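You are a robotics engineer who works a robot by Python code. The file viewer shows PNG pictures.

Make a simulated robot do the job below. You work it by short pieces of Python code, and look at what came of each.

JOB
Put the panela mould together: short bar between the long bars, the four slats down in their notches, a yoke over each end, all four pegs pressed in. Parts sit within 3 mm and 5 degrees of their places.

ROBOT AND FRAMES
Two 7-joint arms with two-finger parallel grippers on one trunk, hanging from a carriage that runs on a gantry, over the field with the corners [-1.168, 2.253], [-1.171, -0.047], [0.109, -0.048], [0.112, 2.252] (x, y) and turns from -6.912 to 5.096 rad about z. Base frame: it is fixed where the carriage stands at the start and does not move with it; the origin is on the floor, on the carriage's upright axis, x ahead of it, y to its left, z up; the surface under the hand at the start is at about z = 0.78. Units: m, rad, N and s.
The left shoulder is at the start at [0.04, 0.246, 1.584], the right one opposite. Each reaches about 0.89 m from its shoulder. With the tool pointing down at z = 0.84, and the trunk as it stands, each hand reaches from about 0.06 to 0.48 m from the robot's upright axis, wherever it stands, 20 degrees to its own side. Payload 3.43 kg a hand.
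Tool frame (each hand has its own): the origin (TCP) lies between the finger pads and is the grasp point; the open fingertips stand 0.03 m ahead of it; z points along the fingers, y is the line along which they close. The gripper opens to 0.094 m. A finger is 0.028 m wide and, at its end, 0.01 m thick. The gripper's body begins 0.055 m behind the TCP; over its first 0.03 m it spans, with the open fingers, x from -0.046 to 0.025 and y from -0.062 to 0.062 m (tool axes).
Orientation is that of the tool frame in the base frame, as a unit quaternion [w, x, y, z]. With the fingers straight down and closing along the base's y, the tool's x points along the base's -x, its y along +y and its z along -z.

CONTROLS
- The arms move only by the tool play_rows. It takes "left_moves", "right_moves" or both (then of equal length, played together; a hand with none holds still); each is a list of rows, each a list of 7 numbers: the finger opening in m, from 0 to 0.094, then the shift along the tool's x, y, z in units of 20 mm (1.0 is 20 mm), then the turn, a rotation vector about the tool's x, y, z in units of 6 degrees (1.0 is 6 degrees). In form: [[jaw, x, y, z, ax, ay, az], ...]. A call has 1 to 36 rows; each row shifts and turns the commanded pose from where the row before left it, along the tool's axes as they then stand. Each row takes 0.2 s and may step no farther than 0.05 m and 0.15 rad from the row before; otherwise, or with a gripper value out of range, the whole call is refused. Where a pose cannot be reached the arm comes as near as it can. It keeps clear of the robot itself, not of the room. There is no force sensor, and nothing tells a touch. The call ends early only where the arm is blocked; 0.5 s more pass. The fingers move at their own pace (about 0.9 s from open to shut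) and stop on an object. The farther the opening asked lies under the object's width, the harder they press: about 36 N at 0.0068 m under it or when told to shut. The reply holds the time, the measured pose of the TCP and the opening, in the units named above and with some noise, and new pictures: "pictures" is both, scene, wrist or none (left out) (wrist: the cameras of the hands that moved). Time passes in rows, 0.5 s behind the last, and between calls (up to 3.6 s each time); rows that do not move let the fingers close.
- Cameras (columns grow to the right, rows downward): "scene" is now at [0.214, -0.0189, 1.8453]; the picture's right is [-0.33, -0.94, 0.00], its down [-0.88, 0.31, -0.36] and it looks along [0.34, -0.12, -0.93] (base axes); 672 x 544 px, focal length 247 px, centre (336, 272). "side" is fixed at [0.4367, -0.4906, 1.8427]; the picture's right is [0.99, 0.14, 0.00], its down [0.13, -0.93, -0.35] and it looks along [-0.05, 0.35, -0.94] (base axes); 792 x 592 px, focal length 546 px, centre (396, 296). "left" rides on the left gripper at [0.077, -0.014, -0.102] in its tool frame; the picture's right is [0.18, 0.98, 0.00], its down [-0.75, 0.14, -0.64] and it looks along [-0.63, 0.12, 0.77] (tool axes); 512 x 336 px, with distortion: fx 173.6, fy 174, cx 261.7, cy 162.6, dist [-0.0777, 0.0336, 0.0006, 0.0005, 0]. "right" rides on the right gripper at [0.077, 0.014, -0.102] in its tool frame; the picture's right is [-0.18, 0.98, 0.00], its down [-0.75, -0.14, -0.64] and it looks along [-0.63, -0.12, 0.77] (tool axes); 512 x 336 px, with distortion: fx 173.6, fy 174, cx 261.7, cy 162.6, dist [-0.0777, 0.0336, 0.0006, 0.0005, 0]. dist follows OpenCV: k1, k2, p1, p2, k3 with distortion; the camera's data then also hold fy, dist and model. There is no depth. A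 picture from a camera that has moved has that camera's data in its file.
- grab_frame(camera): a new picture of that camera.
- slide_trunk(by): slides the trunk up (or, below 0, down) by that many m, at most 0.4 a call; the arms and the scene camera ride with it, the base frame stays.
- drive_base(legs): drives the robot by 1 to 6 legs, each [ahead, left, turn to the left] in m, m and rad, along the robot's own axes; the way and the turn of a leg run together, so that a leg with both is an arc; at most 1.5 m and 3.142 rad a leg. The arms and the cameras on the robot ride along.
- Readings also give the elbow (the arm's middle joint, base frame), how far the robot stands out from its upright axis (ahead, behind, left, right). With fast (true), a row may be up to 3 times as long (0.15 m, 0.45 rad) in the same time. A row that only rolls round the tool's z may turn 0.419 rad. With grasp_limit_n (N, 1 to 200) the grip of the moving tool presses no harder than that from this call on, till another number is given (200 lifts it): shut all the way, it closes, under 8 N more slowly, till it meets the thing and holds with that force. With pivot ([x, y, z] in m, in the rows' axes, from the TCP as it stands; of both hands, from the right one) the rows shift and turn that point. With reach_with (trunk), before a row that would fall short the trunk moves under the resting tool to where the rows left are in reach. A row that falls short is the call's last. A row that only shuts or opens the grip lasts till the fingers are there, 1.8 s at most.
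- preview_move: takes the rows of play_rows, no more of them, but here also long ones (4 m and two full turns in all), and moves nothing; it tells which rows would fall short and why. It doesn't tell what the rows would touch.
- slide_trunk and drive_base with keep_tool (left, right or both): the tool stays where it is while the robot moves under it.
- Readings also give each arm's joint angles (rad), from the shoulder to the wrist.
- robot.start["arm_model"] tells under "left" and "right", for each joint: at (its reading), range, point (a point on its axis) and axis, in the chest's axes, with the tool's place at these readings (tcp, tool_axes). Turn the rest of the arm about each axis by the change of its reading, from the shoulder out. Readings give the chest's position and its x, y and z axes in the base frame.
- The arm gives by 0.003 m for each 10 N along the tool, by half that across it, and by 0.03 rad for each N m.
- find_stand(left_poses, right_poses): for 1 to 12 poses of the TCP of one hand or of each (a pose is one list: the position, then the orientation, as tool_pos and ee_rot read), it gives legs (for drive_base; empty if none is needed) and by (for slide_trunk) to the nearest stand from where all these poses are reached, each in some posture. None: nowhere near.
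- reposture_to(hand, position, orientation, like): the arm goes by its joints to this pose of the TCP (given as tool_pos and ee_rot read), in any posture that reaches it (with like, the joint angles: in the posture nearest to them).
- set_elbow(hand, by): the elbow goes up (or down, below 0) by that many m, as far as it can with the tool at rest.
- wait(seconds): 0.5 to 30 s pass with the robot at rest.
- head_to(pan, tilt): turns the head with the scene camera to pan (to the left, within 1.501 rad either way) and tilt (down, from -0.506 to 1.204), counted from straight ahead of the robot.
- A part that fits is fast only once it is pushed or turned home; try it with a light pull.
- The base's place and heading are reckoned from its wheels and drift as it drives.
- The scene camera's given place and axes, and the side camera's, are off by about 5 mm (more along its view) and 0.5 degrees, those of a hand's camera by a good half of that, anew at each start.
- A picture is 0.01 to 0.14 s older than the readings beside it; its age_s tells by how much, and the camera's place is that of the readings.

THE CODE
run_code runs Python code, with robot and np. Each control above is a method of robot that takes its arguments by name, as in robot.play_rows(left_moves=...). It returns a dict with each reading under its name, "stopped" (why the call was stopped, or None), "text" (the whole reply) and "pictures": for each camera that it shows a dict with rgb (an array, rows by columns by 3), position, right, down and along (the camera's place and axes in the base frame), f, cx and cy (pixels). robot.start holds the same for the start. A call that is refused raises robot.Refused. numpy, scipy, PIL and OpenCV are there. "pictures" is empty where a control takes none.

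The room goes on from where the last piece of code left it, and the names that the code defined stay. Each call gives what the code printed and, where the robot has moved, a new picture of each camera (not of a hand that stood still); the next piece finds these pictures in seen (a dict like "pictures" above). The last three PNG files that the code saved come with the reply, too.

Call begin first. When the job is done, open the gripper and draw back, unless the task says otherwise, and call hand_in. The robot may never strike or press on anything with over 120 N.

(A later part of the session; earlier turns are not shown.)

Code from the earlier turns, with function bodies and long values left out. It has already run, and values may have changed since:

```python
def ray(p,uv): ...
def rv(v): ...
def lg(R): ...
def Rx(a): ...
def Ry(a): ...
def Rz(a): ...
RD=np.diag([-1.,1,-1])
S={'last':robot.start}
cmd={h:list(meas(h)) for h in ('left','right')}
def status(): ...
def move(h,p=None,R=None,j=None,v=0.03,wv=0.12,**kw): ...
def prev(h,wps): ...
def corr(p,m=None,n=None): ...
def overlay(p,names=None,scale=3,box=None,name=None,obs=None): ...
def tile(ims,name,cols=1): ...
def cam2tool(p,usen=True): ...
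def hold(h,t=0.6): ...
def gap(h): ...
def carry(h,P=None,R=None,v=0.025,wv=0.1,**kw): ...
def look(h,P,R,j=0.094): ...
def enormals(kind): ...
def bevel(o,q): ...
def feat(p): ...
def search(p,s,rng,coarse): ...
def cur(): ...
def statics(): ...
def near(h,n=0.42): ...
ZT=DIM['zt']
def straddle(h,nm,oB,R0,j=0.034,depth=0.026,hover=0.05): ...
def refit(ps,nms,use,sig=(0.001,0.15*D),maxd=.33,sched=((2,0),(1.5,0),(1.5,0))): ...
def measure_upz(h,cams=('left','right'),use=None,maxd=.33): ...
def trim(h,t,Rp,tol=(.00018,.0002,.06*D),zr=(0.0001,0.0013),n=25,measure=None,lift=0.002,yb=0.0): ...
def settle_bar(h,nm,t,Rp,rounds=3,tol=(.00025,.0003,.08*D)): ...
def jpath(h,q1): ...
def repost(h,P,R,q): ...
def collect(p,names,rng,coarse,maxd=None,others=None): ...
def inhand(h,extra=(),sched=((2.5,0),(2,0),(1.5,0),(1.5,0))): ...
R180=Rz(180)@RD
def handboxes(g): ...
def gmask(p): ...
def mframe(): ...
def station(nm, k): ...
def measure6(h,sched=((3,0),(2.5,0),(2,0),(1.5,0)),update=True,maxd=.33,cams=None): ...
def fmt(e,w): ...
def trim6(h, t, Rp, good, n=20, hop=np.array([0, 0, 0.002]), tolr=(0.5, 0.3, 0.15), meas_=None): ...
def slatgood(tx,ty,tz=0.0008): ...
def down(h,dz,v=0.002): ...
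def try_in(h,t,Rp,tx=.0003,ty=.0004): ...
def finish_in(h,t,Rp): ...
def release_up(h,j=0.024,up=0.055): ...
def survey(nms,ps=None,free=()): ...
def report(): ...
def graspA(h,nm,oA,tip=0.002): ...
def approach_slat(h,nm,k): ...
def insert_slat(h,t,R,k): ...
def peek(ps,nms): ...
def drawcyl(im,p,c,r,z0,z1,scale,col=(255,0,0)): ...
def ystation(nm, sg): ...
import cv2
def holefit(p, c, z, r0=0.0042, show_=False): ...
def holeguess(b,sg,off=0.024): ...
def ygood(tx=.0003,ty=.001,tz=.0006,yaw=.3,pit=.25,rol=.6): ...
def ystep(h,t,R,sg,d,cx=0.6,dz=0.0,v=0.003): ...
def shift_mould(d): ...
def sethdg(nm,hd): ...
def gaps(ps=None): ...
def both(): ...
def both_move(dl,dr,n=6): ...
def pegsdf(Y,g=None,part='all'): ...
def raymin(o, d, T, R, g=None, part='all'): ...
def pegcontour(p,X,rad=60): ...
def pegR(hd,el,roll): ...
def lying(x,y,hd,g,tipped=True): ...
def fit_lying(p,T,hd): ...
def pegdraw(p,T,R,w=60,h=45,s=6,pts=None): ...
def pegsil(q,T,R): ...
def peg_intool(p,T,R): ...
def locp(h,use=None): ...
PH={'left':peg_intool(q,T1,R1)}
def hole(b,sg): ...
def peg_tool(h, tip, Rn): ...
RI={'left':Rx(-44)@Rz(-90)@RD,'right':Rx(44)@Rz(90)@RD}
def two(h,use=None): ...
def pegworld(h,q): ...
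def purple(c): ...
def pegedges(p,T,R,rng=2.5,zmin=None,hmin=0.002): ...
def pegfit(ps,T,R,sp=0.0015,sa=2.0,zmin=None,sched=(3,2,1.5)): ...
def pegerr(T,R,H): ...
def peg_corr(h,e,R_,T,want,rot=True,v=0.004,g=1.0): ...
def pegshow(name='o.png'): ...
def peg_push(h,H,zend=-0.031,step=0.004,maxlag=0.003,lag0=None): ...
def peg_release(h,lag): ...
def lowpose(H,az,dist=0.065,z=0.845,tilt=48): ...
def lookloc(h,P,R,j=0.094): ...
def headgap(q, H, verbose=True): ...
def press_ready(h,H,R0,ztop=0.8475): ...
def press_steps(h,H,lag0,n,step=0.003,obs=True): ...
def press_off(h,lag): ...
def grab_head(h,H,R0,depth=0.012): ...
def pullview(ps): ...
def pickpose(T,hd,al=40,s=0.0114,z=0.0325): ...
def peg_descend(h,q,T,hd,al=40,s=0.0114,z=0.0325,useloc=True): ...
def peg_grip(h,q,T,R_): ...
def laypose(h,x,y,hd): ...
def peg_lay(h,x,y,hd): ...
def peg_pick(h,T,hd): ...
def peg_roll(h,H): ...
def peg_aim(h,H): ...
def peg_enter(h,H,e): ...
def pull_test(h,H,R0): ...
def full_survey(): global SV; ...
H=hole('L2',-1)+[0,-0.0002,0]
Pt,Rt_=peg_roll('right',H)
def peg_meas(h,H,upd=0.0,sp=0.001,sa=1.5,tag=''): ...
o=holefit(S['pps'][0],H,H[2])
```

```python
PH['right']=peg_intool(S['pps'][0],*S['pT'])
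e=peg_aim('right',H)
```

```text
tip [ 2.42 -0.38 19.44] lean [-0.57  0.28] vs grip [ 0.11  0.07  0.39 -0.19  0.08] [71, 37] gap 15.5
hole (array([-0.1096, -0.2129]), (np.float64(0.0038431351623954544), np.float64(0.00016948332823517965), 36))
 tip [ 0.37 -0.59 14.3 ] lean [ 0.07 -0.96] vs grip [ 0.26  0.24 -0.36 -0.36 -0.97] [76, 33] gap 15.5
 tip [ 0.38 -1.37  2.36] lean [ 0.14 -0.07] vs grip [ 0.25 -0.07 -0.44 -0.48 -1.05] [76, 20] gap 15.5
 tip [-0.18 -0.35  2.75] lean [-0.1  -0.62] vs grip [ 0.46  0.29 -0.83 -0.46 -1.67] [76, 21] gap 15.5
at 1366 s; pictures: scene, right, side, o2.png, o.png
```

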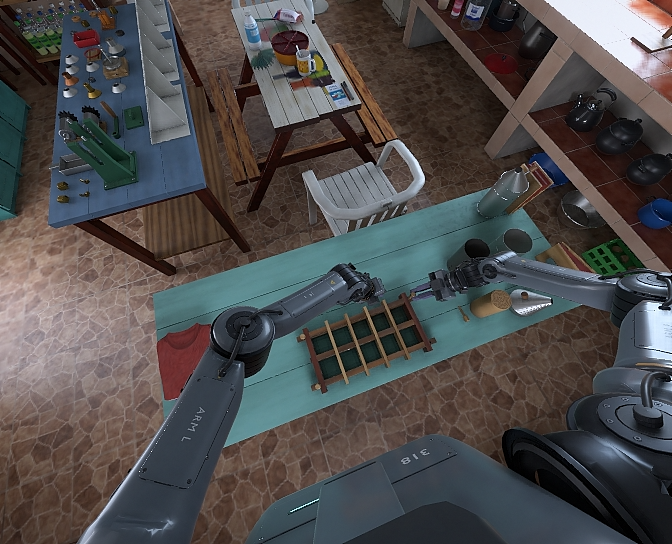

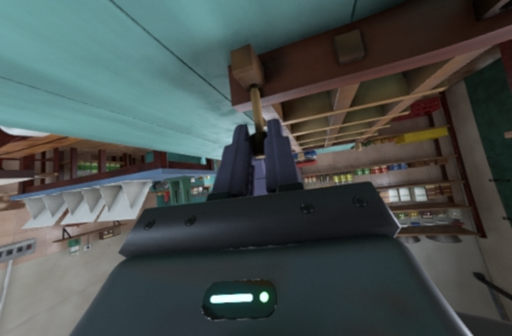

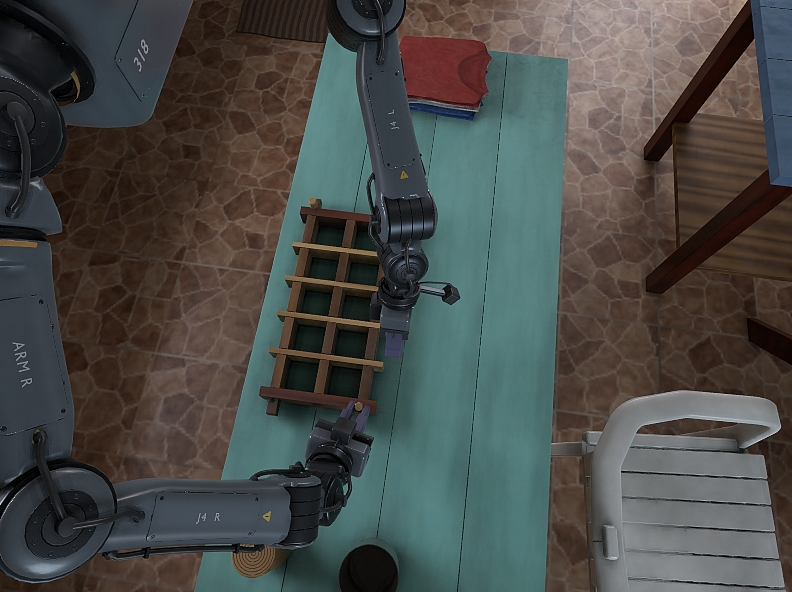

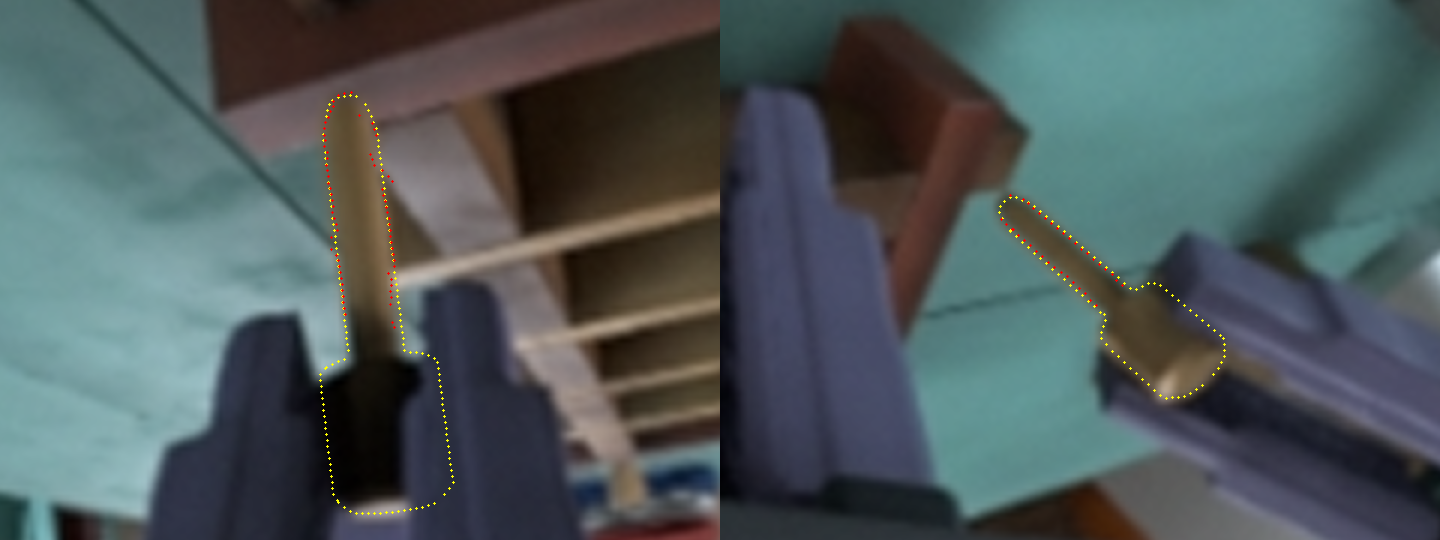

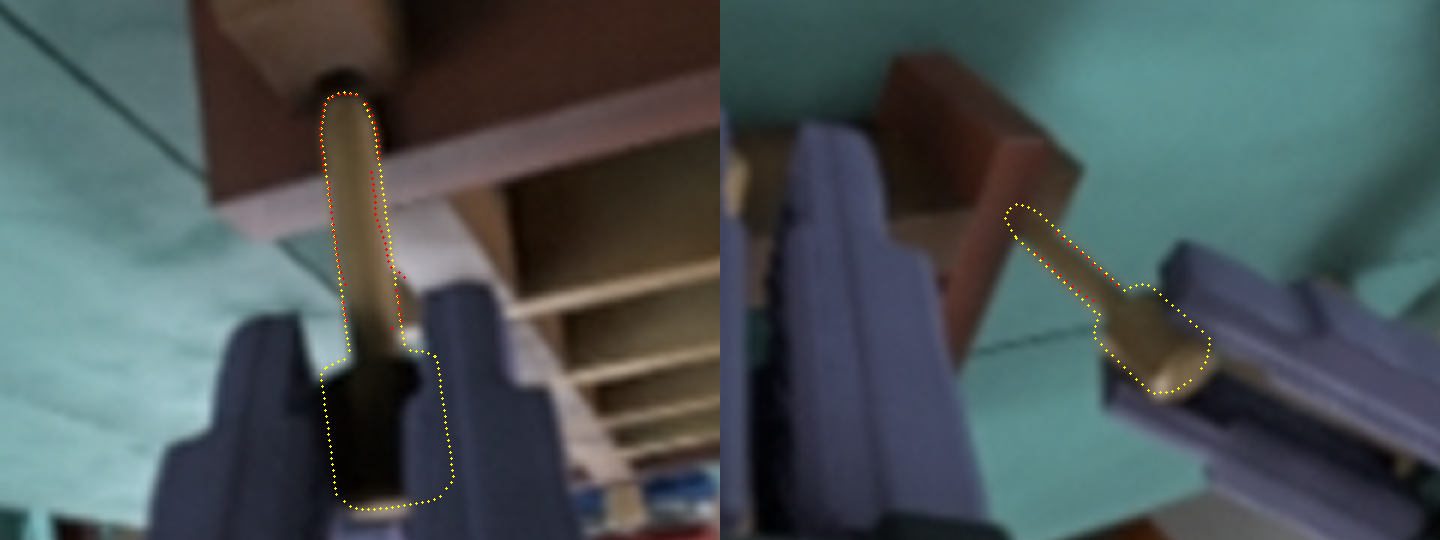

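```python
e,lag=peg_enter('right',H,e); pegshow()
```

```text
tip [ 0.3  -0.67 -2.14] lean [-0.04  0.32] vs grip [ 0.19 -0.06 -0.26 -0.33 -0.71] [66, 16] gap 15.5
lag [ 0.5812 -0.156   1.3013]
tip [-0.7 -0.6 -6.3] lean [-0.8 -0.6] vs grip [ 0.23  0.29 -0.01  0.26 -1.8 ] lag [-0.5 -0.5  0.9] obs n [ 0.6 -0.1 -1. ] gap 15.5
tip [ -0.5  -0.7 -10.1] lean [-1.4 -0.1] vs grip [-0.06  0.23  0.    0.92 -1.34] lag [ 0.1 -0.5  1.1] obs n [ 0.6 -0.1 -1. ] gap 15.5
tip [ -0.8  -0.7 -13.7] lean [-1.8  0.8] vs grip [-0.43  0.18  0.01  1.48 -0.56] lag [ 0.2 -0.3  1.5] obs n [ 0.6 -0.  -1. ] gap 15.5
tip [ -0.6  -0.9 -17.4] lean [-1.2  1.5] vs grip [-0.44 -0.09  0.01  1.05  0.27] lag [ 0.3 -0.3  1.8] obs n [ 0.5 -0.1 -0.9] gap 15.5
tip [ -0.7  -1.4 -20.6] lean [-0.8  2.1] vs grip [-0.42 -0.29 -0.    0.73  0.96] lag [ 0.3 -0.6  2.6] obs n [ 0.5 -0.1 -0.9] gap 15.5
tip [ -0.2  -0.8 -25.3] lean [-0.1  1.2] vs grip [-0.13 -0.06 -0.   -0.12  0.21] lag [ 0.5 -0.1  1.9] obs n [ 0.5 -0.1 -0.9] gap 15.5
tip [ -0.2  -0.9 -28.6] lean [-0.1  1. ] vs grip [-0.06  0.02  0.   -0.14 -0.01] lag [ 0.3 -0.4  2.6] obs n [ 0.5 -0.2 -1. ] gap 15.5
tip [ -0.4  -1.  -29.9] lean [-0.1  1.1] vs grip [-0.08  0.02  0.   -0.2  -0.01] lag [ 0.3 -0.7  5.3] obs n [-0.4 -0.3 -0.5] gap 15.5
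at 1378 s; pictures: scene, right, side, o.png
```

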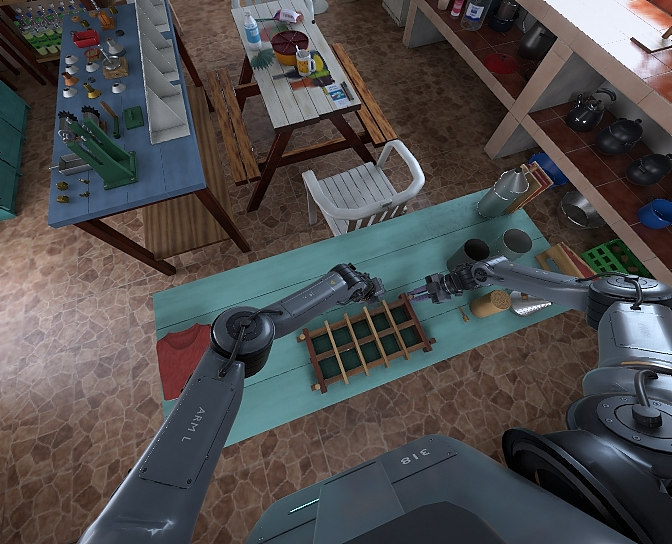

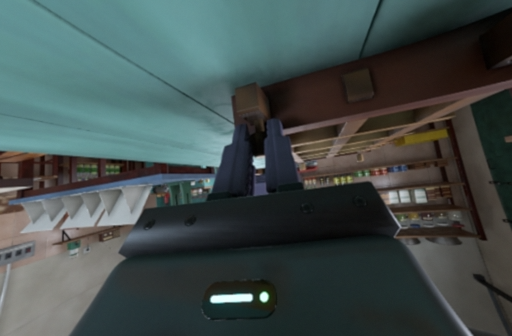

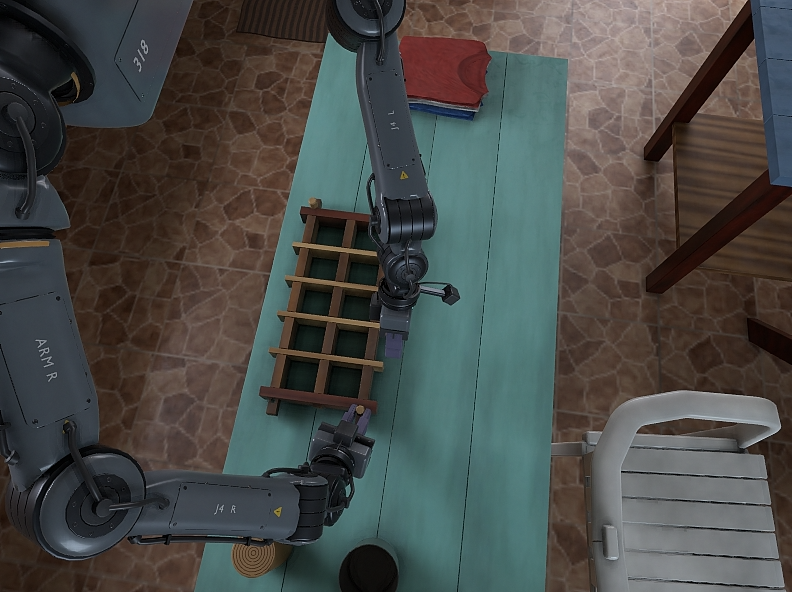

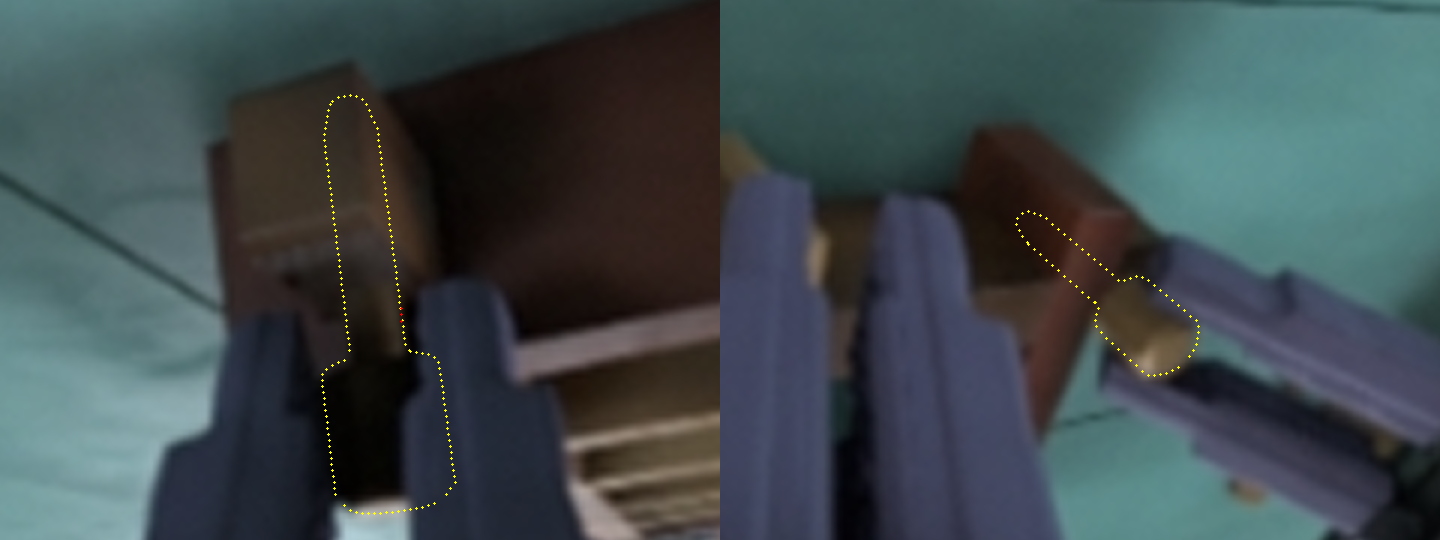

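```python
q=peg_release('right',lag)
q=lookloc('right',cmd['right'][0]-[0,0,0.018],cmd['right'][1],j=0.05); headgap(q,H)
move('left',[H[0]+0.04,H[1]+0.17,0.89],Rx(-27)@R180)
move('right',cmd['right'][0]+[0,0.02,0.06])
q,lag0=press_ready('right',H,Rz(150)@RD)
ps,lag=press_steps('right',H,lag0,4,step=0.0038)
```

```text
head rim above yoke top, mm [1.9 2.1 2.1 2.1]
above head [1.3 0.4 2.8] gap 0.0001
tip over yoke 22.0 xy [0.9 0.6] lag [-0.4  0.2  0.3] ~1 N obs n [-0.3 -1.  -0.6 -3.1  1.5 -0.4] gap 0.1 None
tip over yoke 21.7 xy [1.3 0.5] lag [0.  0.1 3.7] ~12 N obs n [-0.5 -1.  -0.4 -3.   0.6 -0.7] gap 0.1 None
tip over yoke 21.7 xy [1.5 0.5] lag [0.2 0.1 7.5] ~25 N obs n [ 0.3 -1.2 -0.5 -4.   1.2 -3.5] gap 0.1 None
tip over yoke 21.7 xy [2.1 0.3] lag [ 0.8 -0.1 11.3] ~38 N obs n [-0.1 -1.2  0.4 -3.8  1.4 -2.9] gap 0.1 None
at 1397 s; pictures: scene, right, left, side, o.png
```

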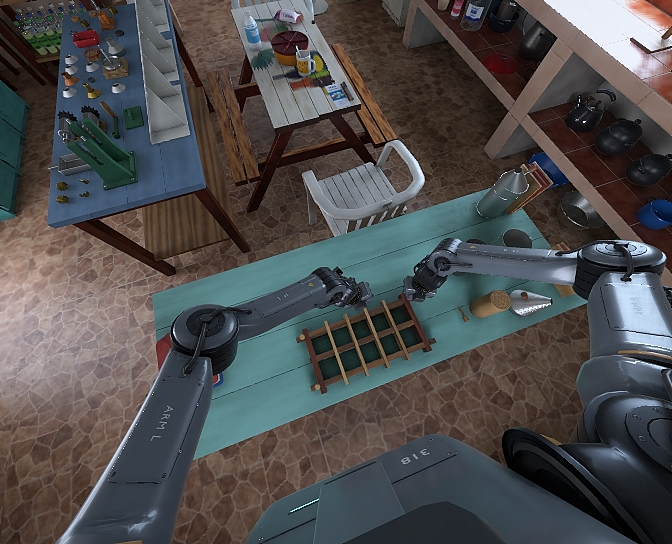

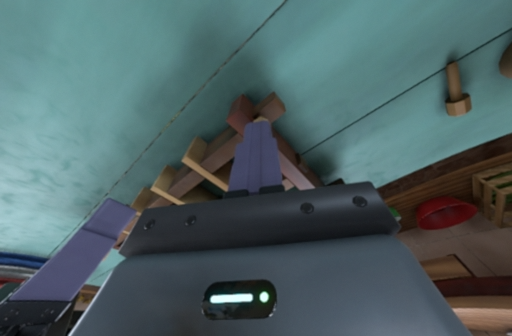

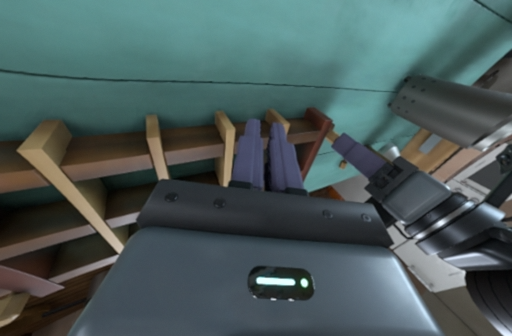

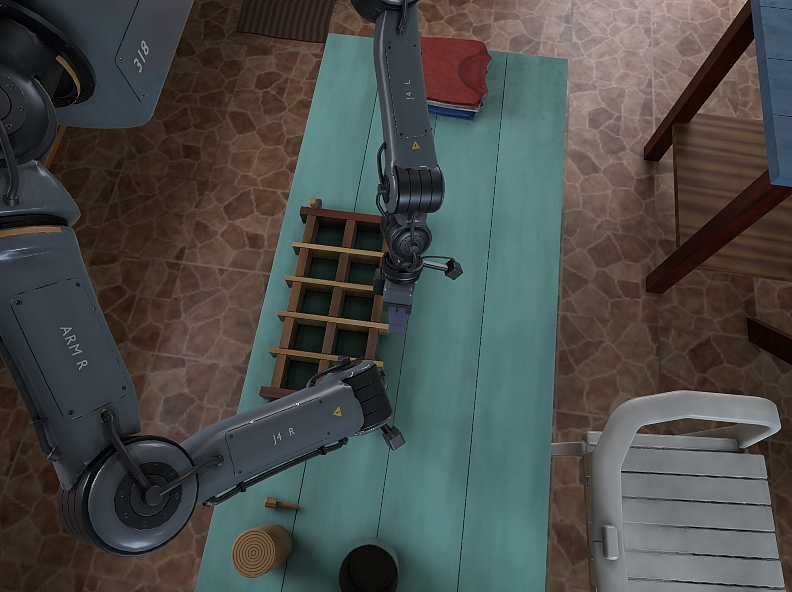

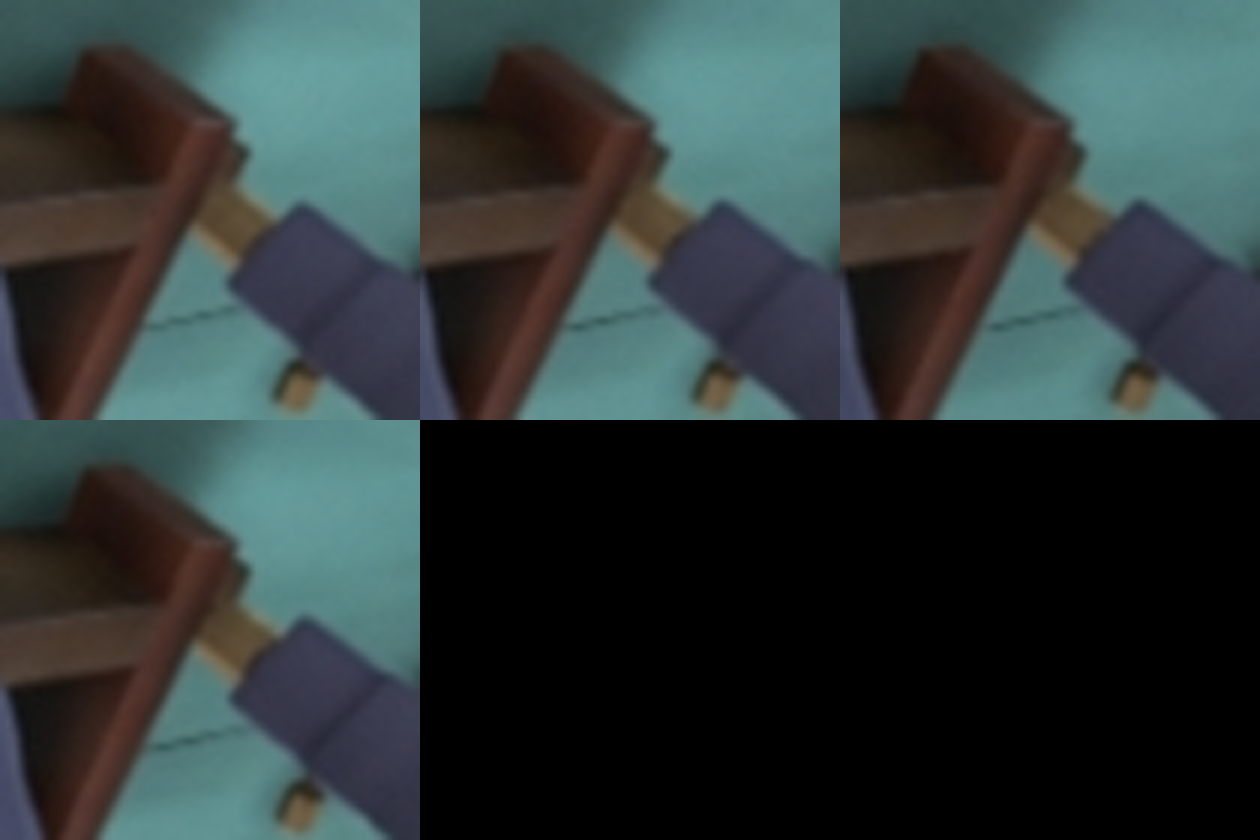

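```python
press_off('right',lag); pull_test('right',H,Rz(150)@RD)
move('left',[0.36,-0.05,0.96],Rz(-165)@RD)
move('right',[0.30,-0.40,0.94],Rz(170)@RD,j=0.094)
CV=[lookloc('right',[0.20,-0.46,0.92],R180)]
CV.append(lookloc('right',[0.17,-0.46,0.92],Ry(-30)@R180))
T4,hd4,R4=fit_lying(CV[0],*S['P4']); T4,hd4,R4=fit_lying(CV[1],T4,hd4)
ims=[]
for q in CV:
    im=cv2.resize(np.ascontiguousarray(q['rgb']),None,fx=2,fy=2,interpolation=cv2.INTER_CUBIC); drawcyl(im,corr(q),(0.228,-0.60),0.035,ZT,0.92,2); ims.append(im)
tile(ims,'o2.png')
```

```text
at head [-0.2  0.2 -0.1]
gap 0.0164
obs n [-0.  -2.  -0.9 -3.6  3.8 -3.5]
rise vs mould [0.1 0.  0.4] by reading [ 0.6  0.4 -0.1] obs n [ 0.4 -2.3 -1.5 -1.6  5.7 -2.7]
rise vs mould [0.2 0.1 0.6] by reading [0.8 1.4 1.9] obs n [ 0.5 -2.8 -1.9  0.9  6.3 -2.3]
lying peg [ 200.6 -530.   790.3] hd -1.6 n 150 med res 0.21 mm
lying peg [ 201.2 -529.5  790.3] hd -1.8 n 124 med res 0.19 mm
at 1418 s; pictures: scene, right, left, side, o.png, o2.png
```

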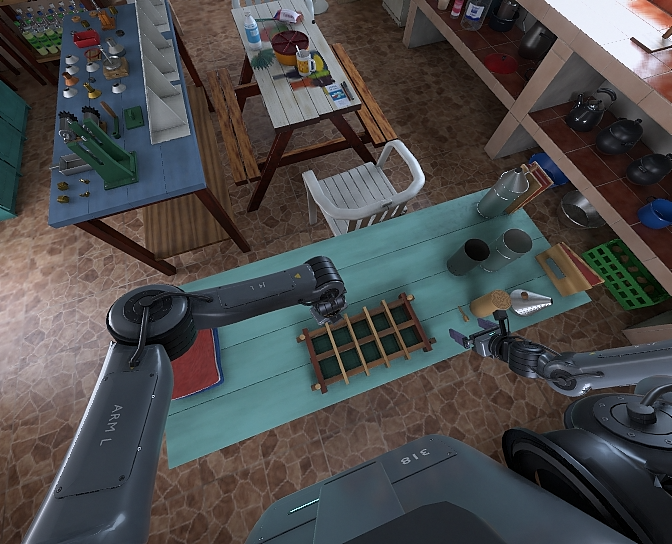

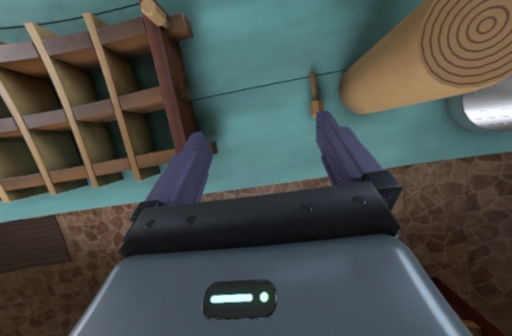

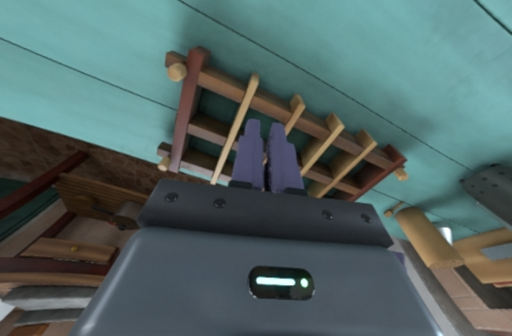

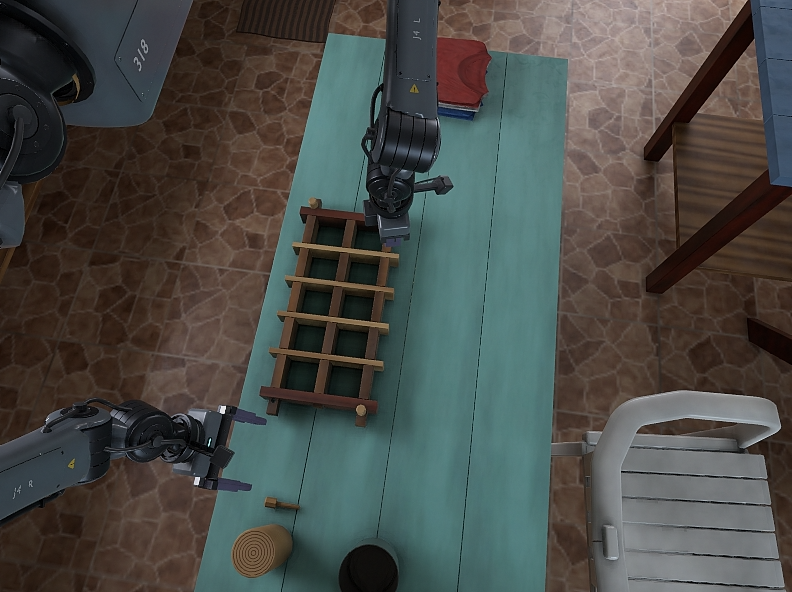

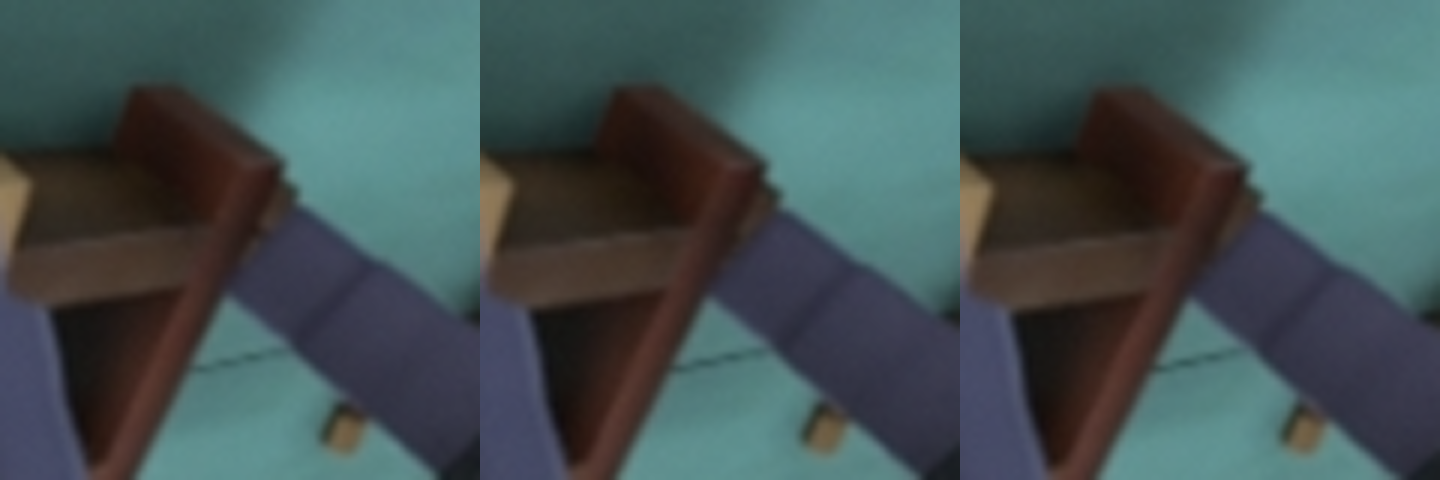

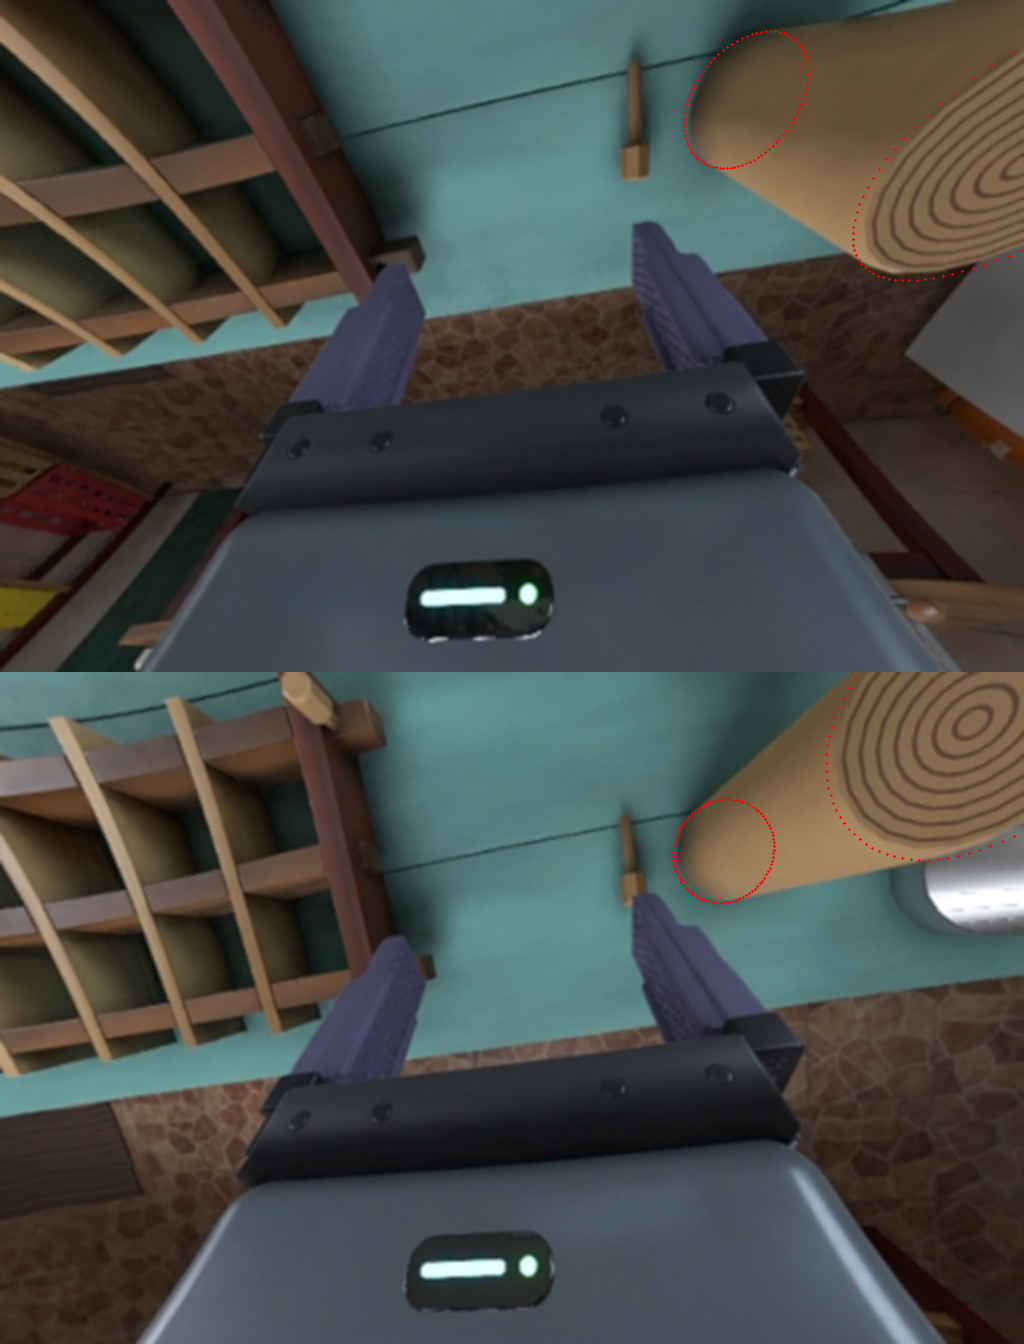

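```python
q=CV[1]; a,Ra=cam2tool(q); c=corr(q); o=Ra.T@(np.array(c['position'])-a)
for uv in ([372,182],[143,210],[399,231],[120,253]):
    d=Ra.T@ray(c,np.array([uv],float))[0]; s=(0.025-o[0])/d[0]; print(uv,np.round((o+s*d)*1e3,1))
Pp,Rp_=pickpose(T4,hd4)
def clear_cyl(P,R,j=0.03):
    pts={'rail':[(x,y,z) for x in (-.046,.025) for y in (-.052,0,.052) for z in (-.055,-.085,-.12)],
         'finger':[(x,s*(j/2+t),z) for x in (-.014,.014) for s in (-1,1) for t,z in ((.011,.03),(.016,0),(.02,-.055))],
         'cam':[(.077+dx,.014+dy,-.102+dz) for dx in (-.018,.018) for dy in (-.02,.02) for dz in (-.025,.012)]}
    out={}
    for k,v in pts.items():
        X=P+np.array(v)@R.T; dr=np.hypot(X[:,0]-.228,X[:,1]+.60)-.035; dz=X[:,2]-.92
        out[k]=round(float(np.where(dz>0,np.hypot(np.maximum(dr,0),dz),dr).min())*1e3)
    return out
hov=Pp-Rp_[:,2]*0.035+[0,0.004,0]
print(clear_cyl(Pp,Rp_),clear_cyl(hov,Rp_),clear_cyl(Pp+[0,0,.012],Rp_))
o=prev('right',[([0.15,-0.49,0.88],Rp_),(hov,Rp_),(Pp,Rp_)]); print(o)
if 'every' in o:
    move('right',None,None,j=0.03); move('right',[0.15,-0.49,0.88],Rp_); move('right',hov,Rp_,v=0.012); hold('right',.4); q=locp('right')
    T4,hd4,R4=fit_lying(q,T4,hd4); tile([pegdraw(q,T4,R4)],'o.png'); a,Ra=cam2tool(q); print(clear_cyl(a,Ra))
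```

```text
[372, 182] [ 25.   46.6 -57.8]
[143, 210] [ 25.  -45.6 -57.9]
[399, 231] [ 25.   45.2 -76.6]
[120, 253] [ 25.  -44.3 -75.7]
{'rail': 14, 'finger': 8, 'cam': 21} {'rail': 37, 'finger': 18, 'cam': 49} {'rail': 14, 'finger': 8, 'cam': 24}
every row is in reach
lying peg [ 201.1 -529.8  790.3] hd -1.9 n 164 med res 0.22 mm
{'rail': 37, 'finger': 21, 'cam': 48}
at 1422 s; pictures: scene, right, side, o.png
```

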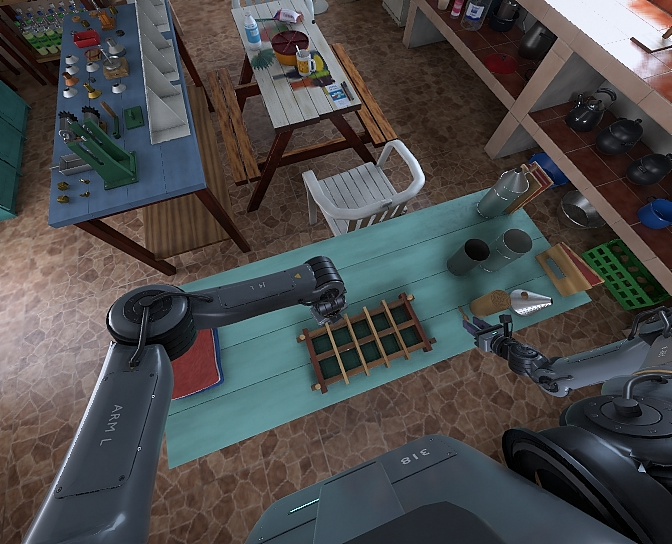

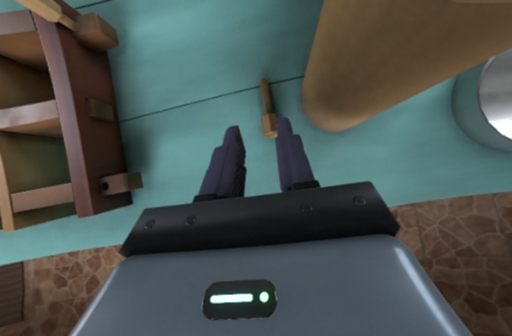

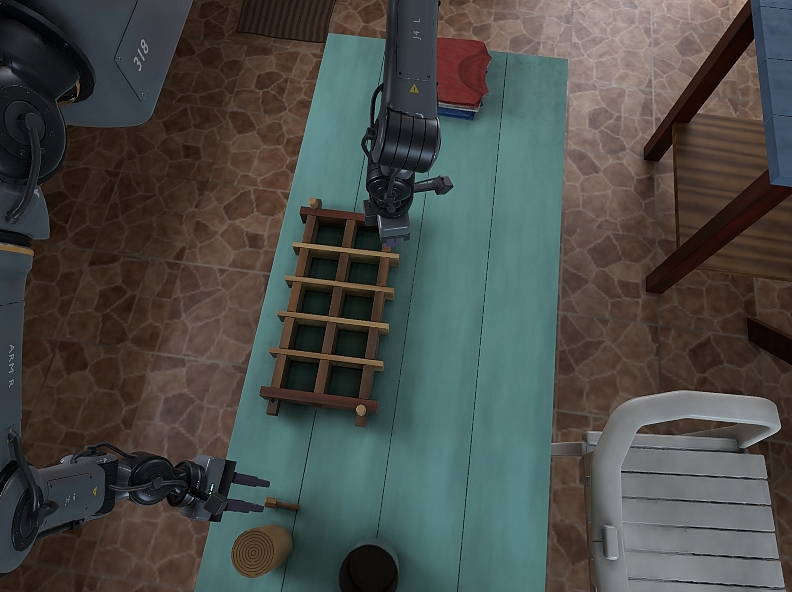

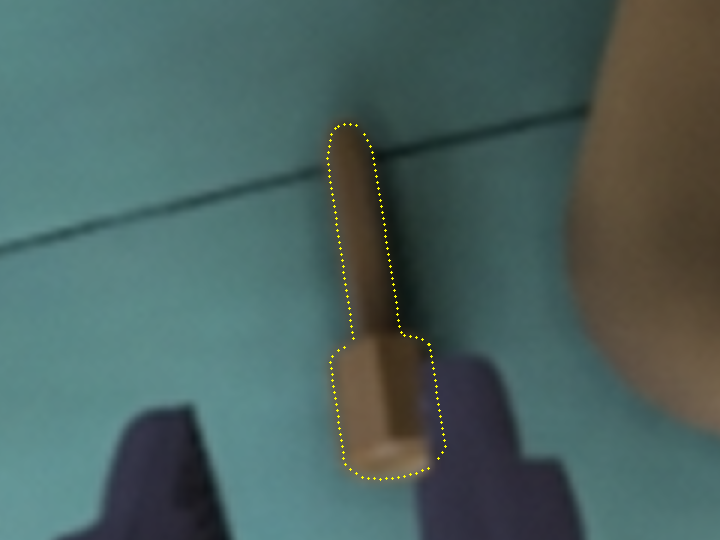

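```python
Pp,Rp_=pickpose(T4,hd4); a,Ra=cam2tool(q)
move('right',cmd['right'][0]+Pp-Rp_[:,2]*0.025+[0,0.0005,0]-a,rv(lg(Rp_@Ra.T))@cmd['right'][1],v=0.005); hold('right',.4)
q=locp('right'); T4,hd4,R4=fit_lying(q,T4,hd4)
q,T4,hd4,R4=peg_descend('right',q,T4,hd4); print(clear_cyl(*cam2tool(q)))
peg_grip('right',q,T4,R4); print(PH['right'][0]*1e3,PH['right'][1][:,2])
```

```text
lying peg [ 201.  -529.8  790.3] hd -1.7 n 168 med res 0.17 mm
lying peg [ 201.3 -530.   790.3] hd -1.3 n 184 med res 0.18 mm
err [0.6 0.4 5.8] [-0.3 -0.  -0.4]
lying peg [ 201.  -529.8  790.3] hd -1.3 n 192 med res 0.17 mm
err [-0.6  0.2  0.5] [0.4 0.3 0. ]
{'rail': 14, 'finger': 8, 'cam': 20}
gap 0.0165
[-13.4352   0.2965  18.4812] [0.6948 0.0013 0.7192]
at 1429 s; pictures: scene, right, side, o.png
```

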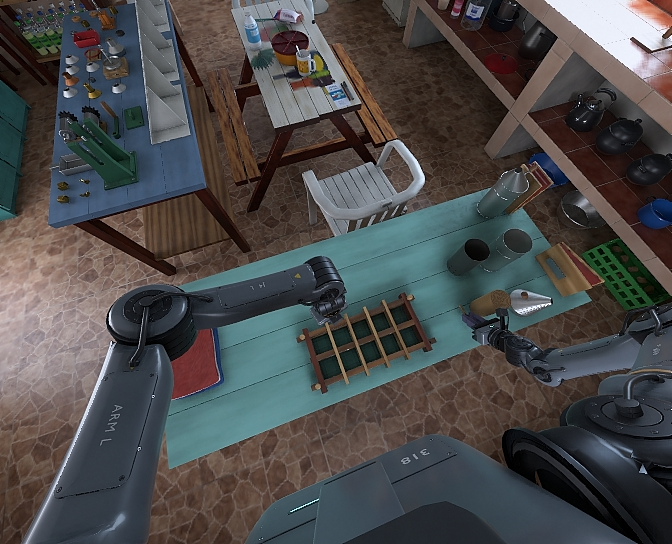

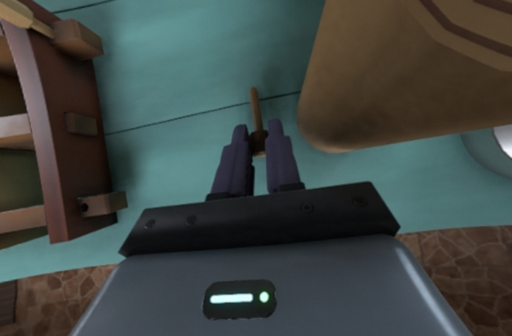

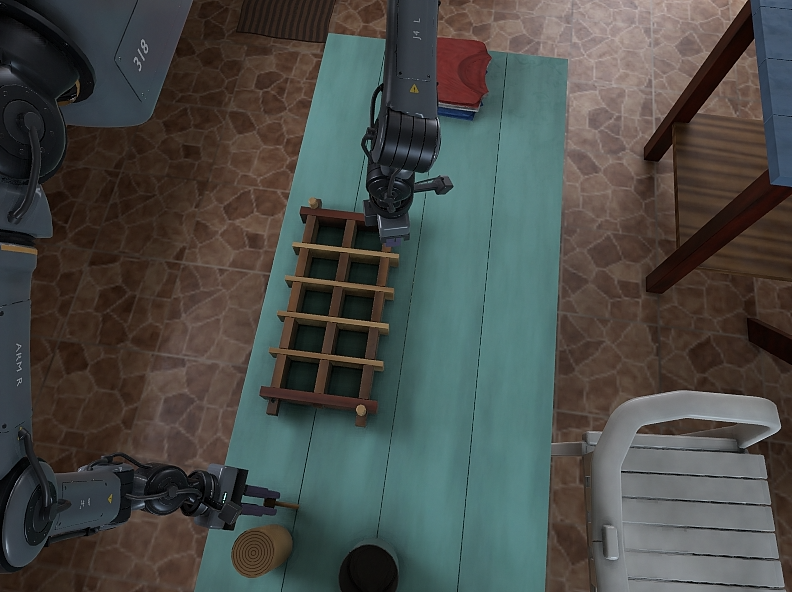

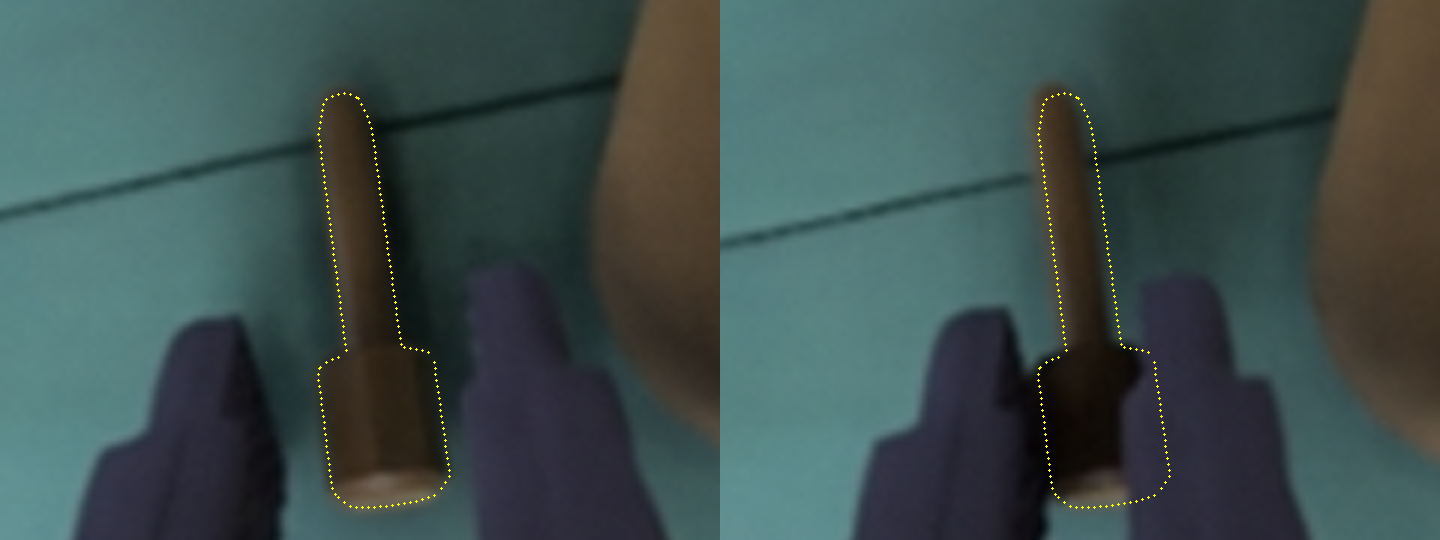

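```python
carry('right',cmd['right'][0]+[-0.005,0.05,0.02],v=0.012); hold('right',.4)
q=locp('right'); T,R_=pegworld('right',q); T,R_=pegfit([q],T,R_,sp=0.001,sa=1.5,sched=(3.5,2,1.5)); print(S['pegx'],S['pegn']); PH['right']=peg_intool(q,T,R_); print(PH['right'][0]*1e3,PH['right'][1][:,2])
tile([pegdraw(q,T,R_,pts=S['pegE'][0][:,:2])],'o2.png')
carry('right',[0.20,-0.44,0.93]); carry('right',[0.22,-0.38,0.96])
R0=cmd['right'][1]; carry('right',None,Rz(35)@R0@Rz(90),wv=0.14)
RI['right']=Rz(-15)@Rx(44)@Rz(90)@RD
H=hole('L1',-1)+[0,-0.0003,0]; Pt,Rt_=peg_tool('right',H+[0,-0.004,0.03],RI['right'])
carry('right',None,Rt_,wv=0.14)
Pe=Pt-[0,-0.004,0.066]; print(clear_cyl(Pt,Rt_),clear_cyl(Pe,Rt_),clear_cyl(Pe-Rt_[:,2]*.045-[0,0,.013],Rt_))
print(prev('right',[(Pt+[0,0,0.02],Rt_),(Pt,Rt_),(Pe,Rt_)]))
for nm,dx,Ro in (('a',.04,Rx(-27)@R180),('b',.06,Rx(-27)@R180),('c',.05,Rx(-27)@Ry(12)@R180),('d',.05,Rx(-35)@Ry(12)@R180)):
    print(nm,prev('left',[([0.30,-0.12,0.94],Rx(-20)@R180),([H[0]+dx,H[1]+0.125,0.886],Ro)])[:150])
status()
```

```text
[ 4.1   1.79 -5.52 -0.35 -1.14] [76]
[-14.718   -1.1701  26.1865] [ 0.709  -0.0049  0.7052]
{'rail': 93, 'finger': 128, 'cam': 75} {'rail': 75, 'finger': 130, 'cam': 75} {'rail': 51, 'finger': 102, 'cam': 68}
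every row is in reach
a every row is in reach
b every row is in reach
c every row is in reach
d every row is in reach
left p [ 0.3635 -0.0497  0.9635] dp mm [3.5 0.3 3.5] dR deg [-0.27  0.31  0.51] gap 0.0093 q [ 1.274 -0.012 -1.944  1.471 -1.173 -0.257  0.187]
right p [ 0.225  -0.3749  0.9593] dp mm [ 5.   5.1 -0.7] dR deg [ 0.07  0.24 -0.45] gap 0.0165 q [ 0.529  1.559 -1.677  1.869 -0.134  0.449  0.433]
chest [0.0, -0.0004, 1.4519] base [-0.0006, 0.0014, -0.002] t 1438.1 stopped None
at 1438 s; pictures: scene, right, side, o2.png
```

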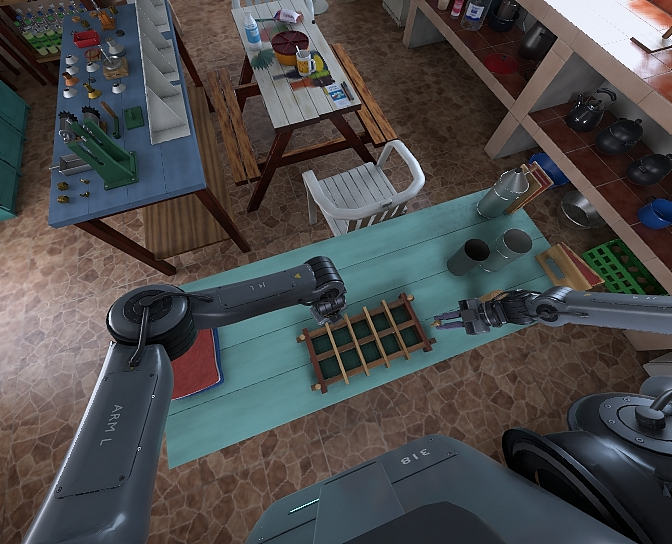

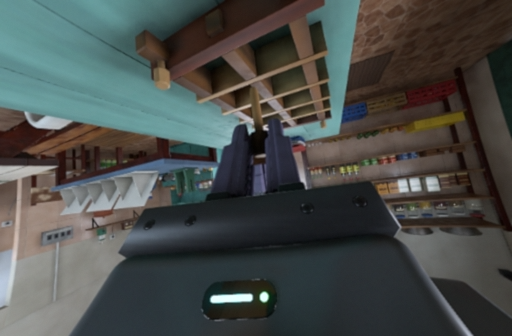

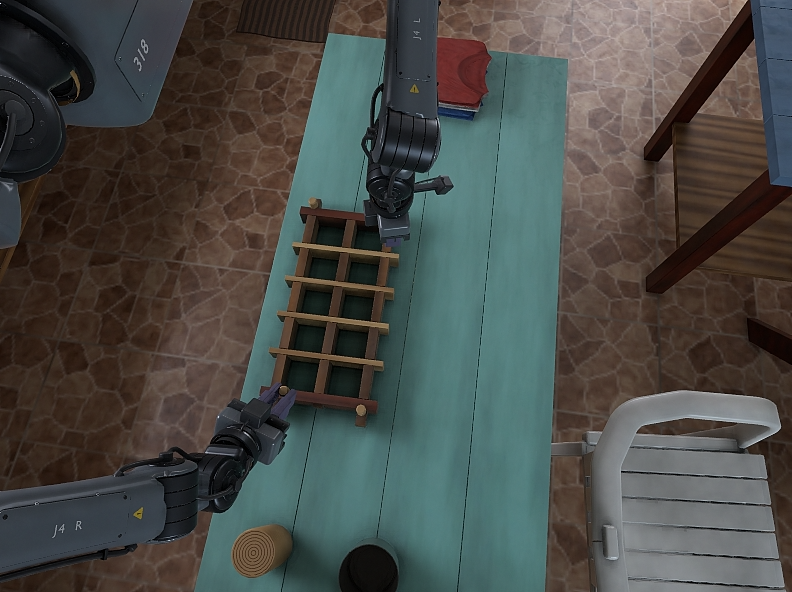

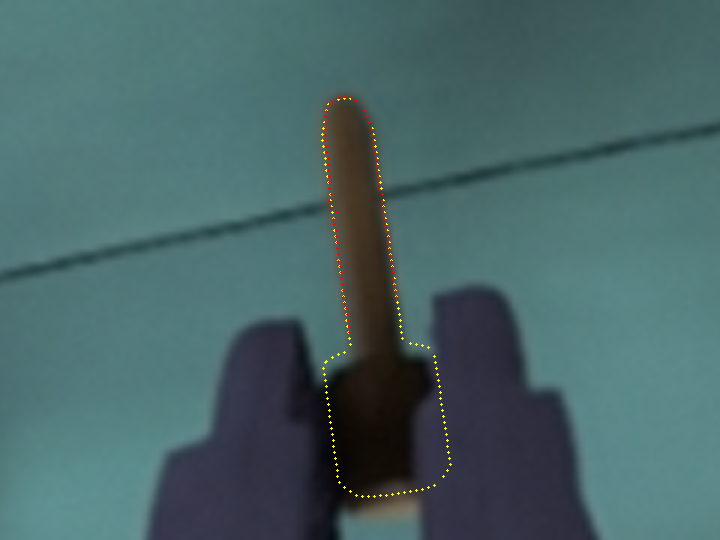

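```python
z=np.array([0.695,-0.006,0.719]); z/=np.linalg.norm(z); y=np.cross(z,[-1.,0,0]); y/=np.linalg.norm(y)
PH['right']=(np.array([-0.0131,-0.0003,0.0186]),np.c_[np.cross(y,z),y,z])
Pt,Rt_=peg_tool('right',H+[0,-0.004,0.03],RI['right'])
carry('right',Pt+[0,0,0.025],Rt_); carry('right',Pt,v=0.008)
move('left',[0.30,-0.12,0.94],Rx(-20)@R180); move('left',[H[0]+0.05,H[1]+0.125,0.886],Rx(-27)@Ry(12)@R180); hold('left',.4)
ps=two('right'); refit(ps,['y2','L1','S','s2'],statics()); report()
H=hole('L1',-1)+[0,-0.0003,0]
e,a,T,R_=peg_meas('right',H,sp=0.0015,sa=2.0); pegshow(); tile([overlay(q,scale=2) for q in S['pps']],'o2.png')
o=holefit(S['pps'][0],H,H[2]); print('hole',None if o is None else ((o[0]-H[:2])*1e3,o[1:]))
```

```text
mould [ 264.3 -147.7  802.5] 0.11 
  L1 (0.08 0.03 0.00|0.00 0.00 -0.06)
  L2 (-0.17 0.31 0.00|0.00 0.00 0.17)
  S (0.09 -0.34 0.00|0.00 0.00 -0.10)
  s1 (0.42 -0.30 -0.06|0.00 0.00 0.09)
  s2 (0.31 -0.09 -0.06|0.00 0.00 0.46)
  s3 (0.20 -0.26 -0.06|0.00 0.00 -0.01)
  s4 (-0.27 -0.19 -0.06|0.00 0.00 0.12)
  y1 (-0.24 0.63 -0.10|0.00 0.00 0.13)
  y2 (0.31 -0.63 -0.10|0.00 0.00 0.29)
 tip [ 3.64  0.03 27.23] lean [-0.51 -1.23] vs grip [-0.34 -0.61 -1.73 -0.11 -1.26] [76, 38] gap 16.5
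hole (array([-0.2396, -0.6572]), (np.float64(0.003952075211365215), np.float64(0.0002328502547026115), 28))
at 1444 s; pictures: scene, right, left, side, o.png, o2.png
```

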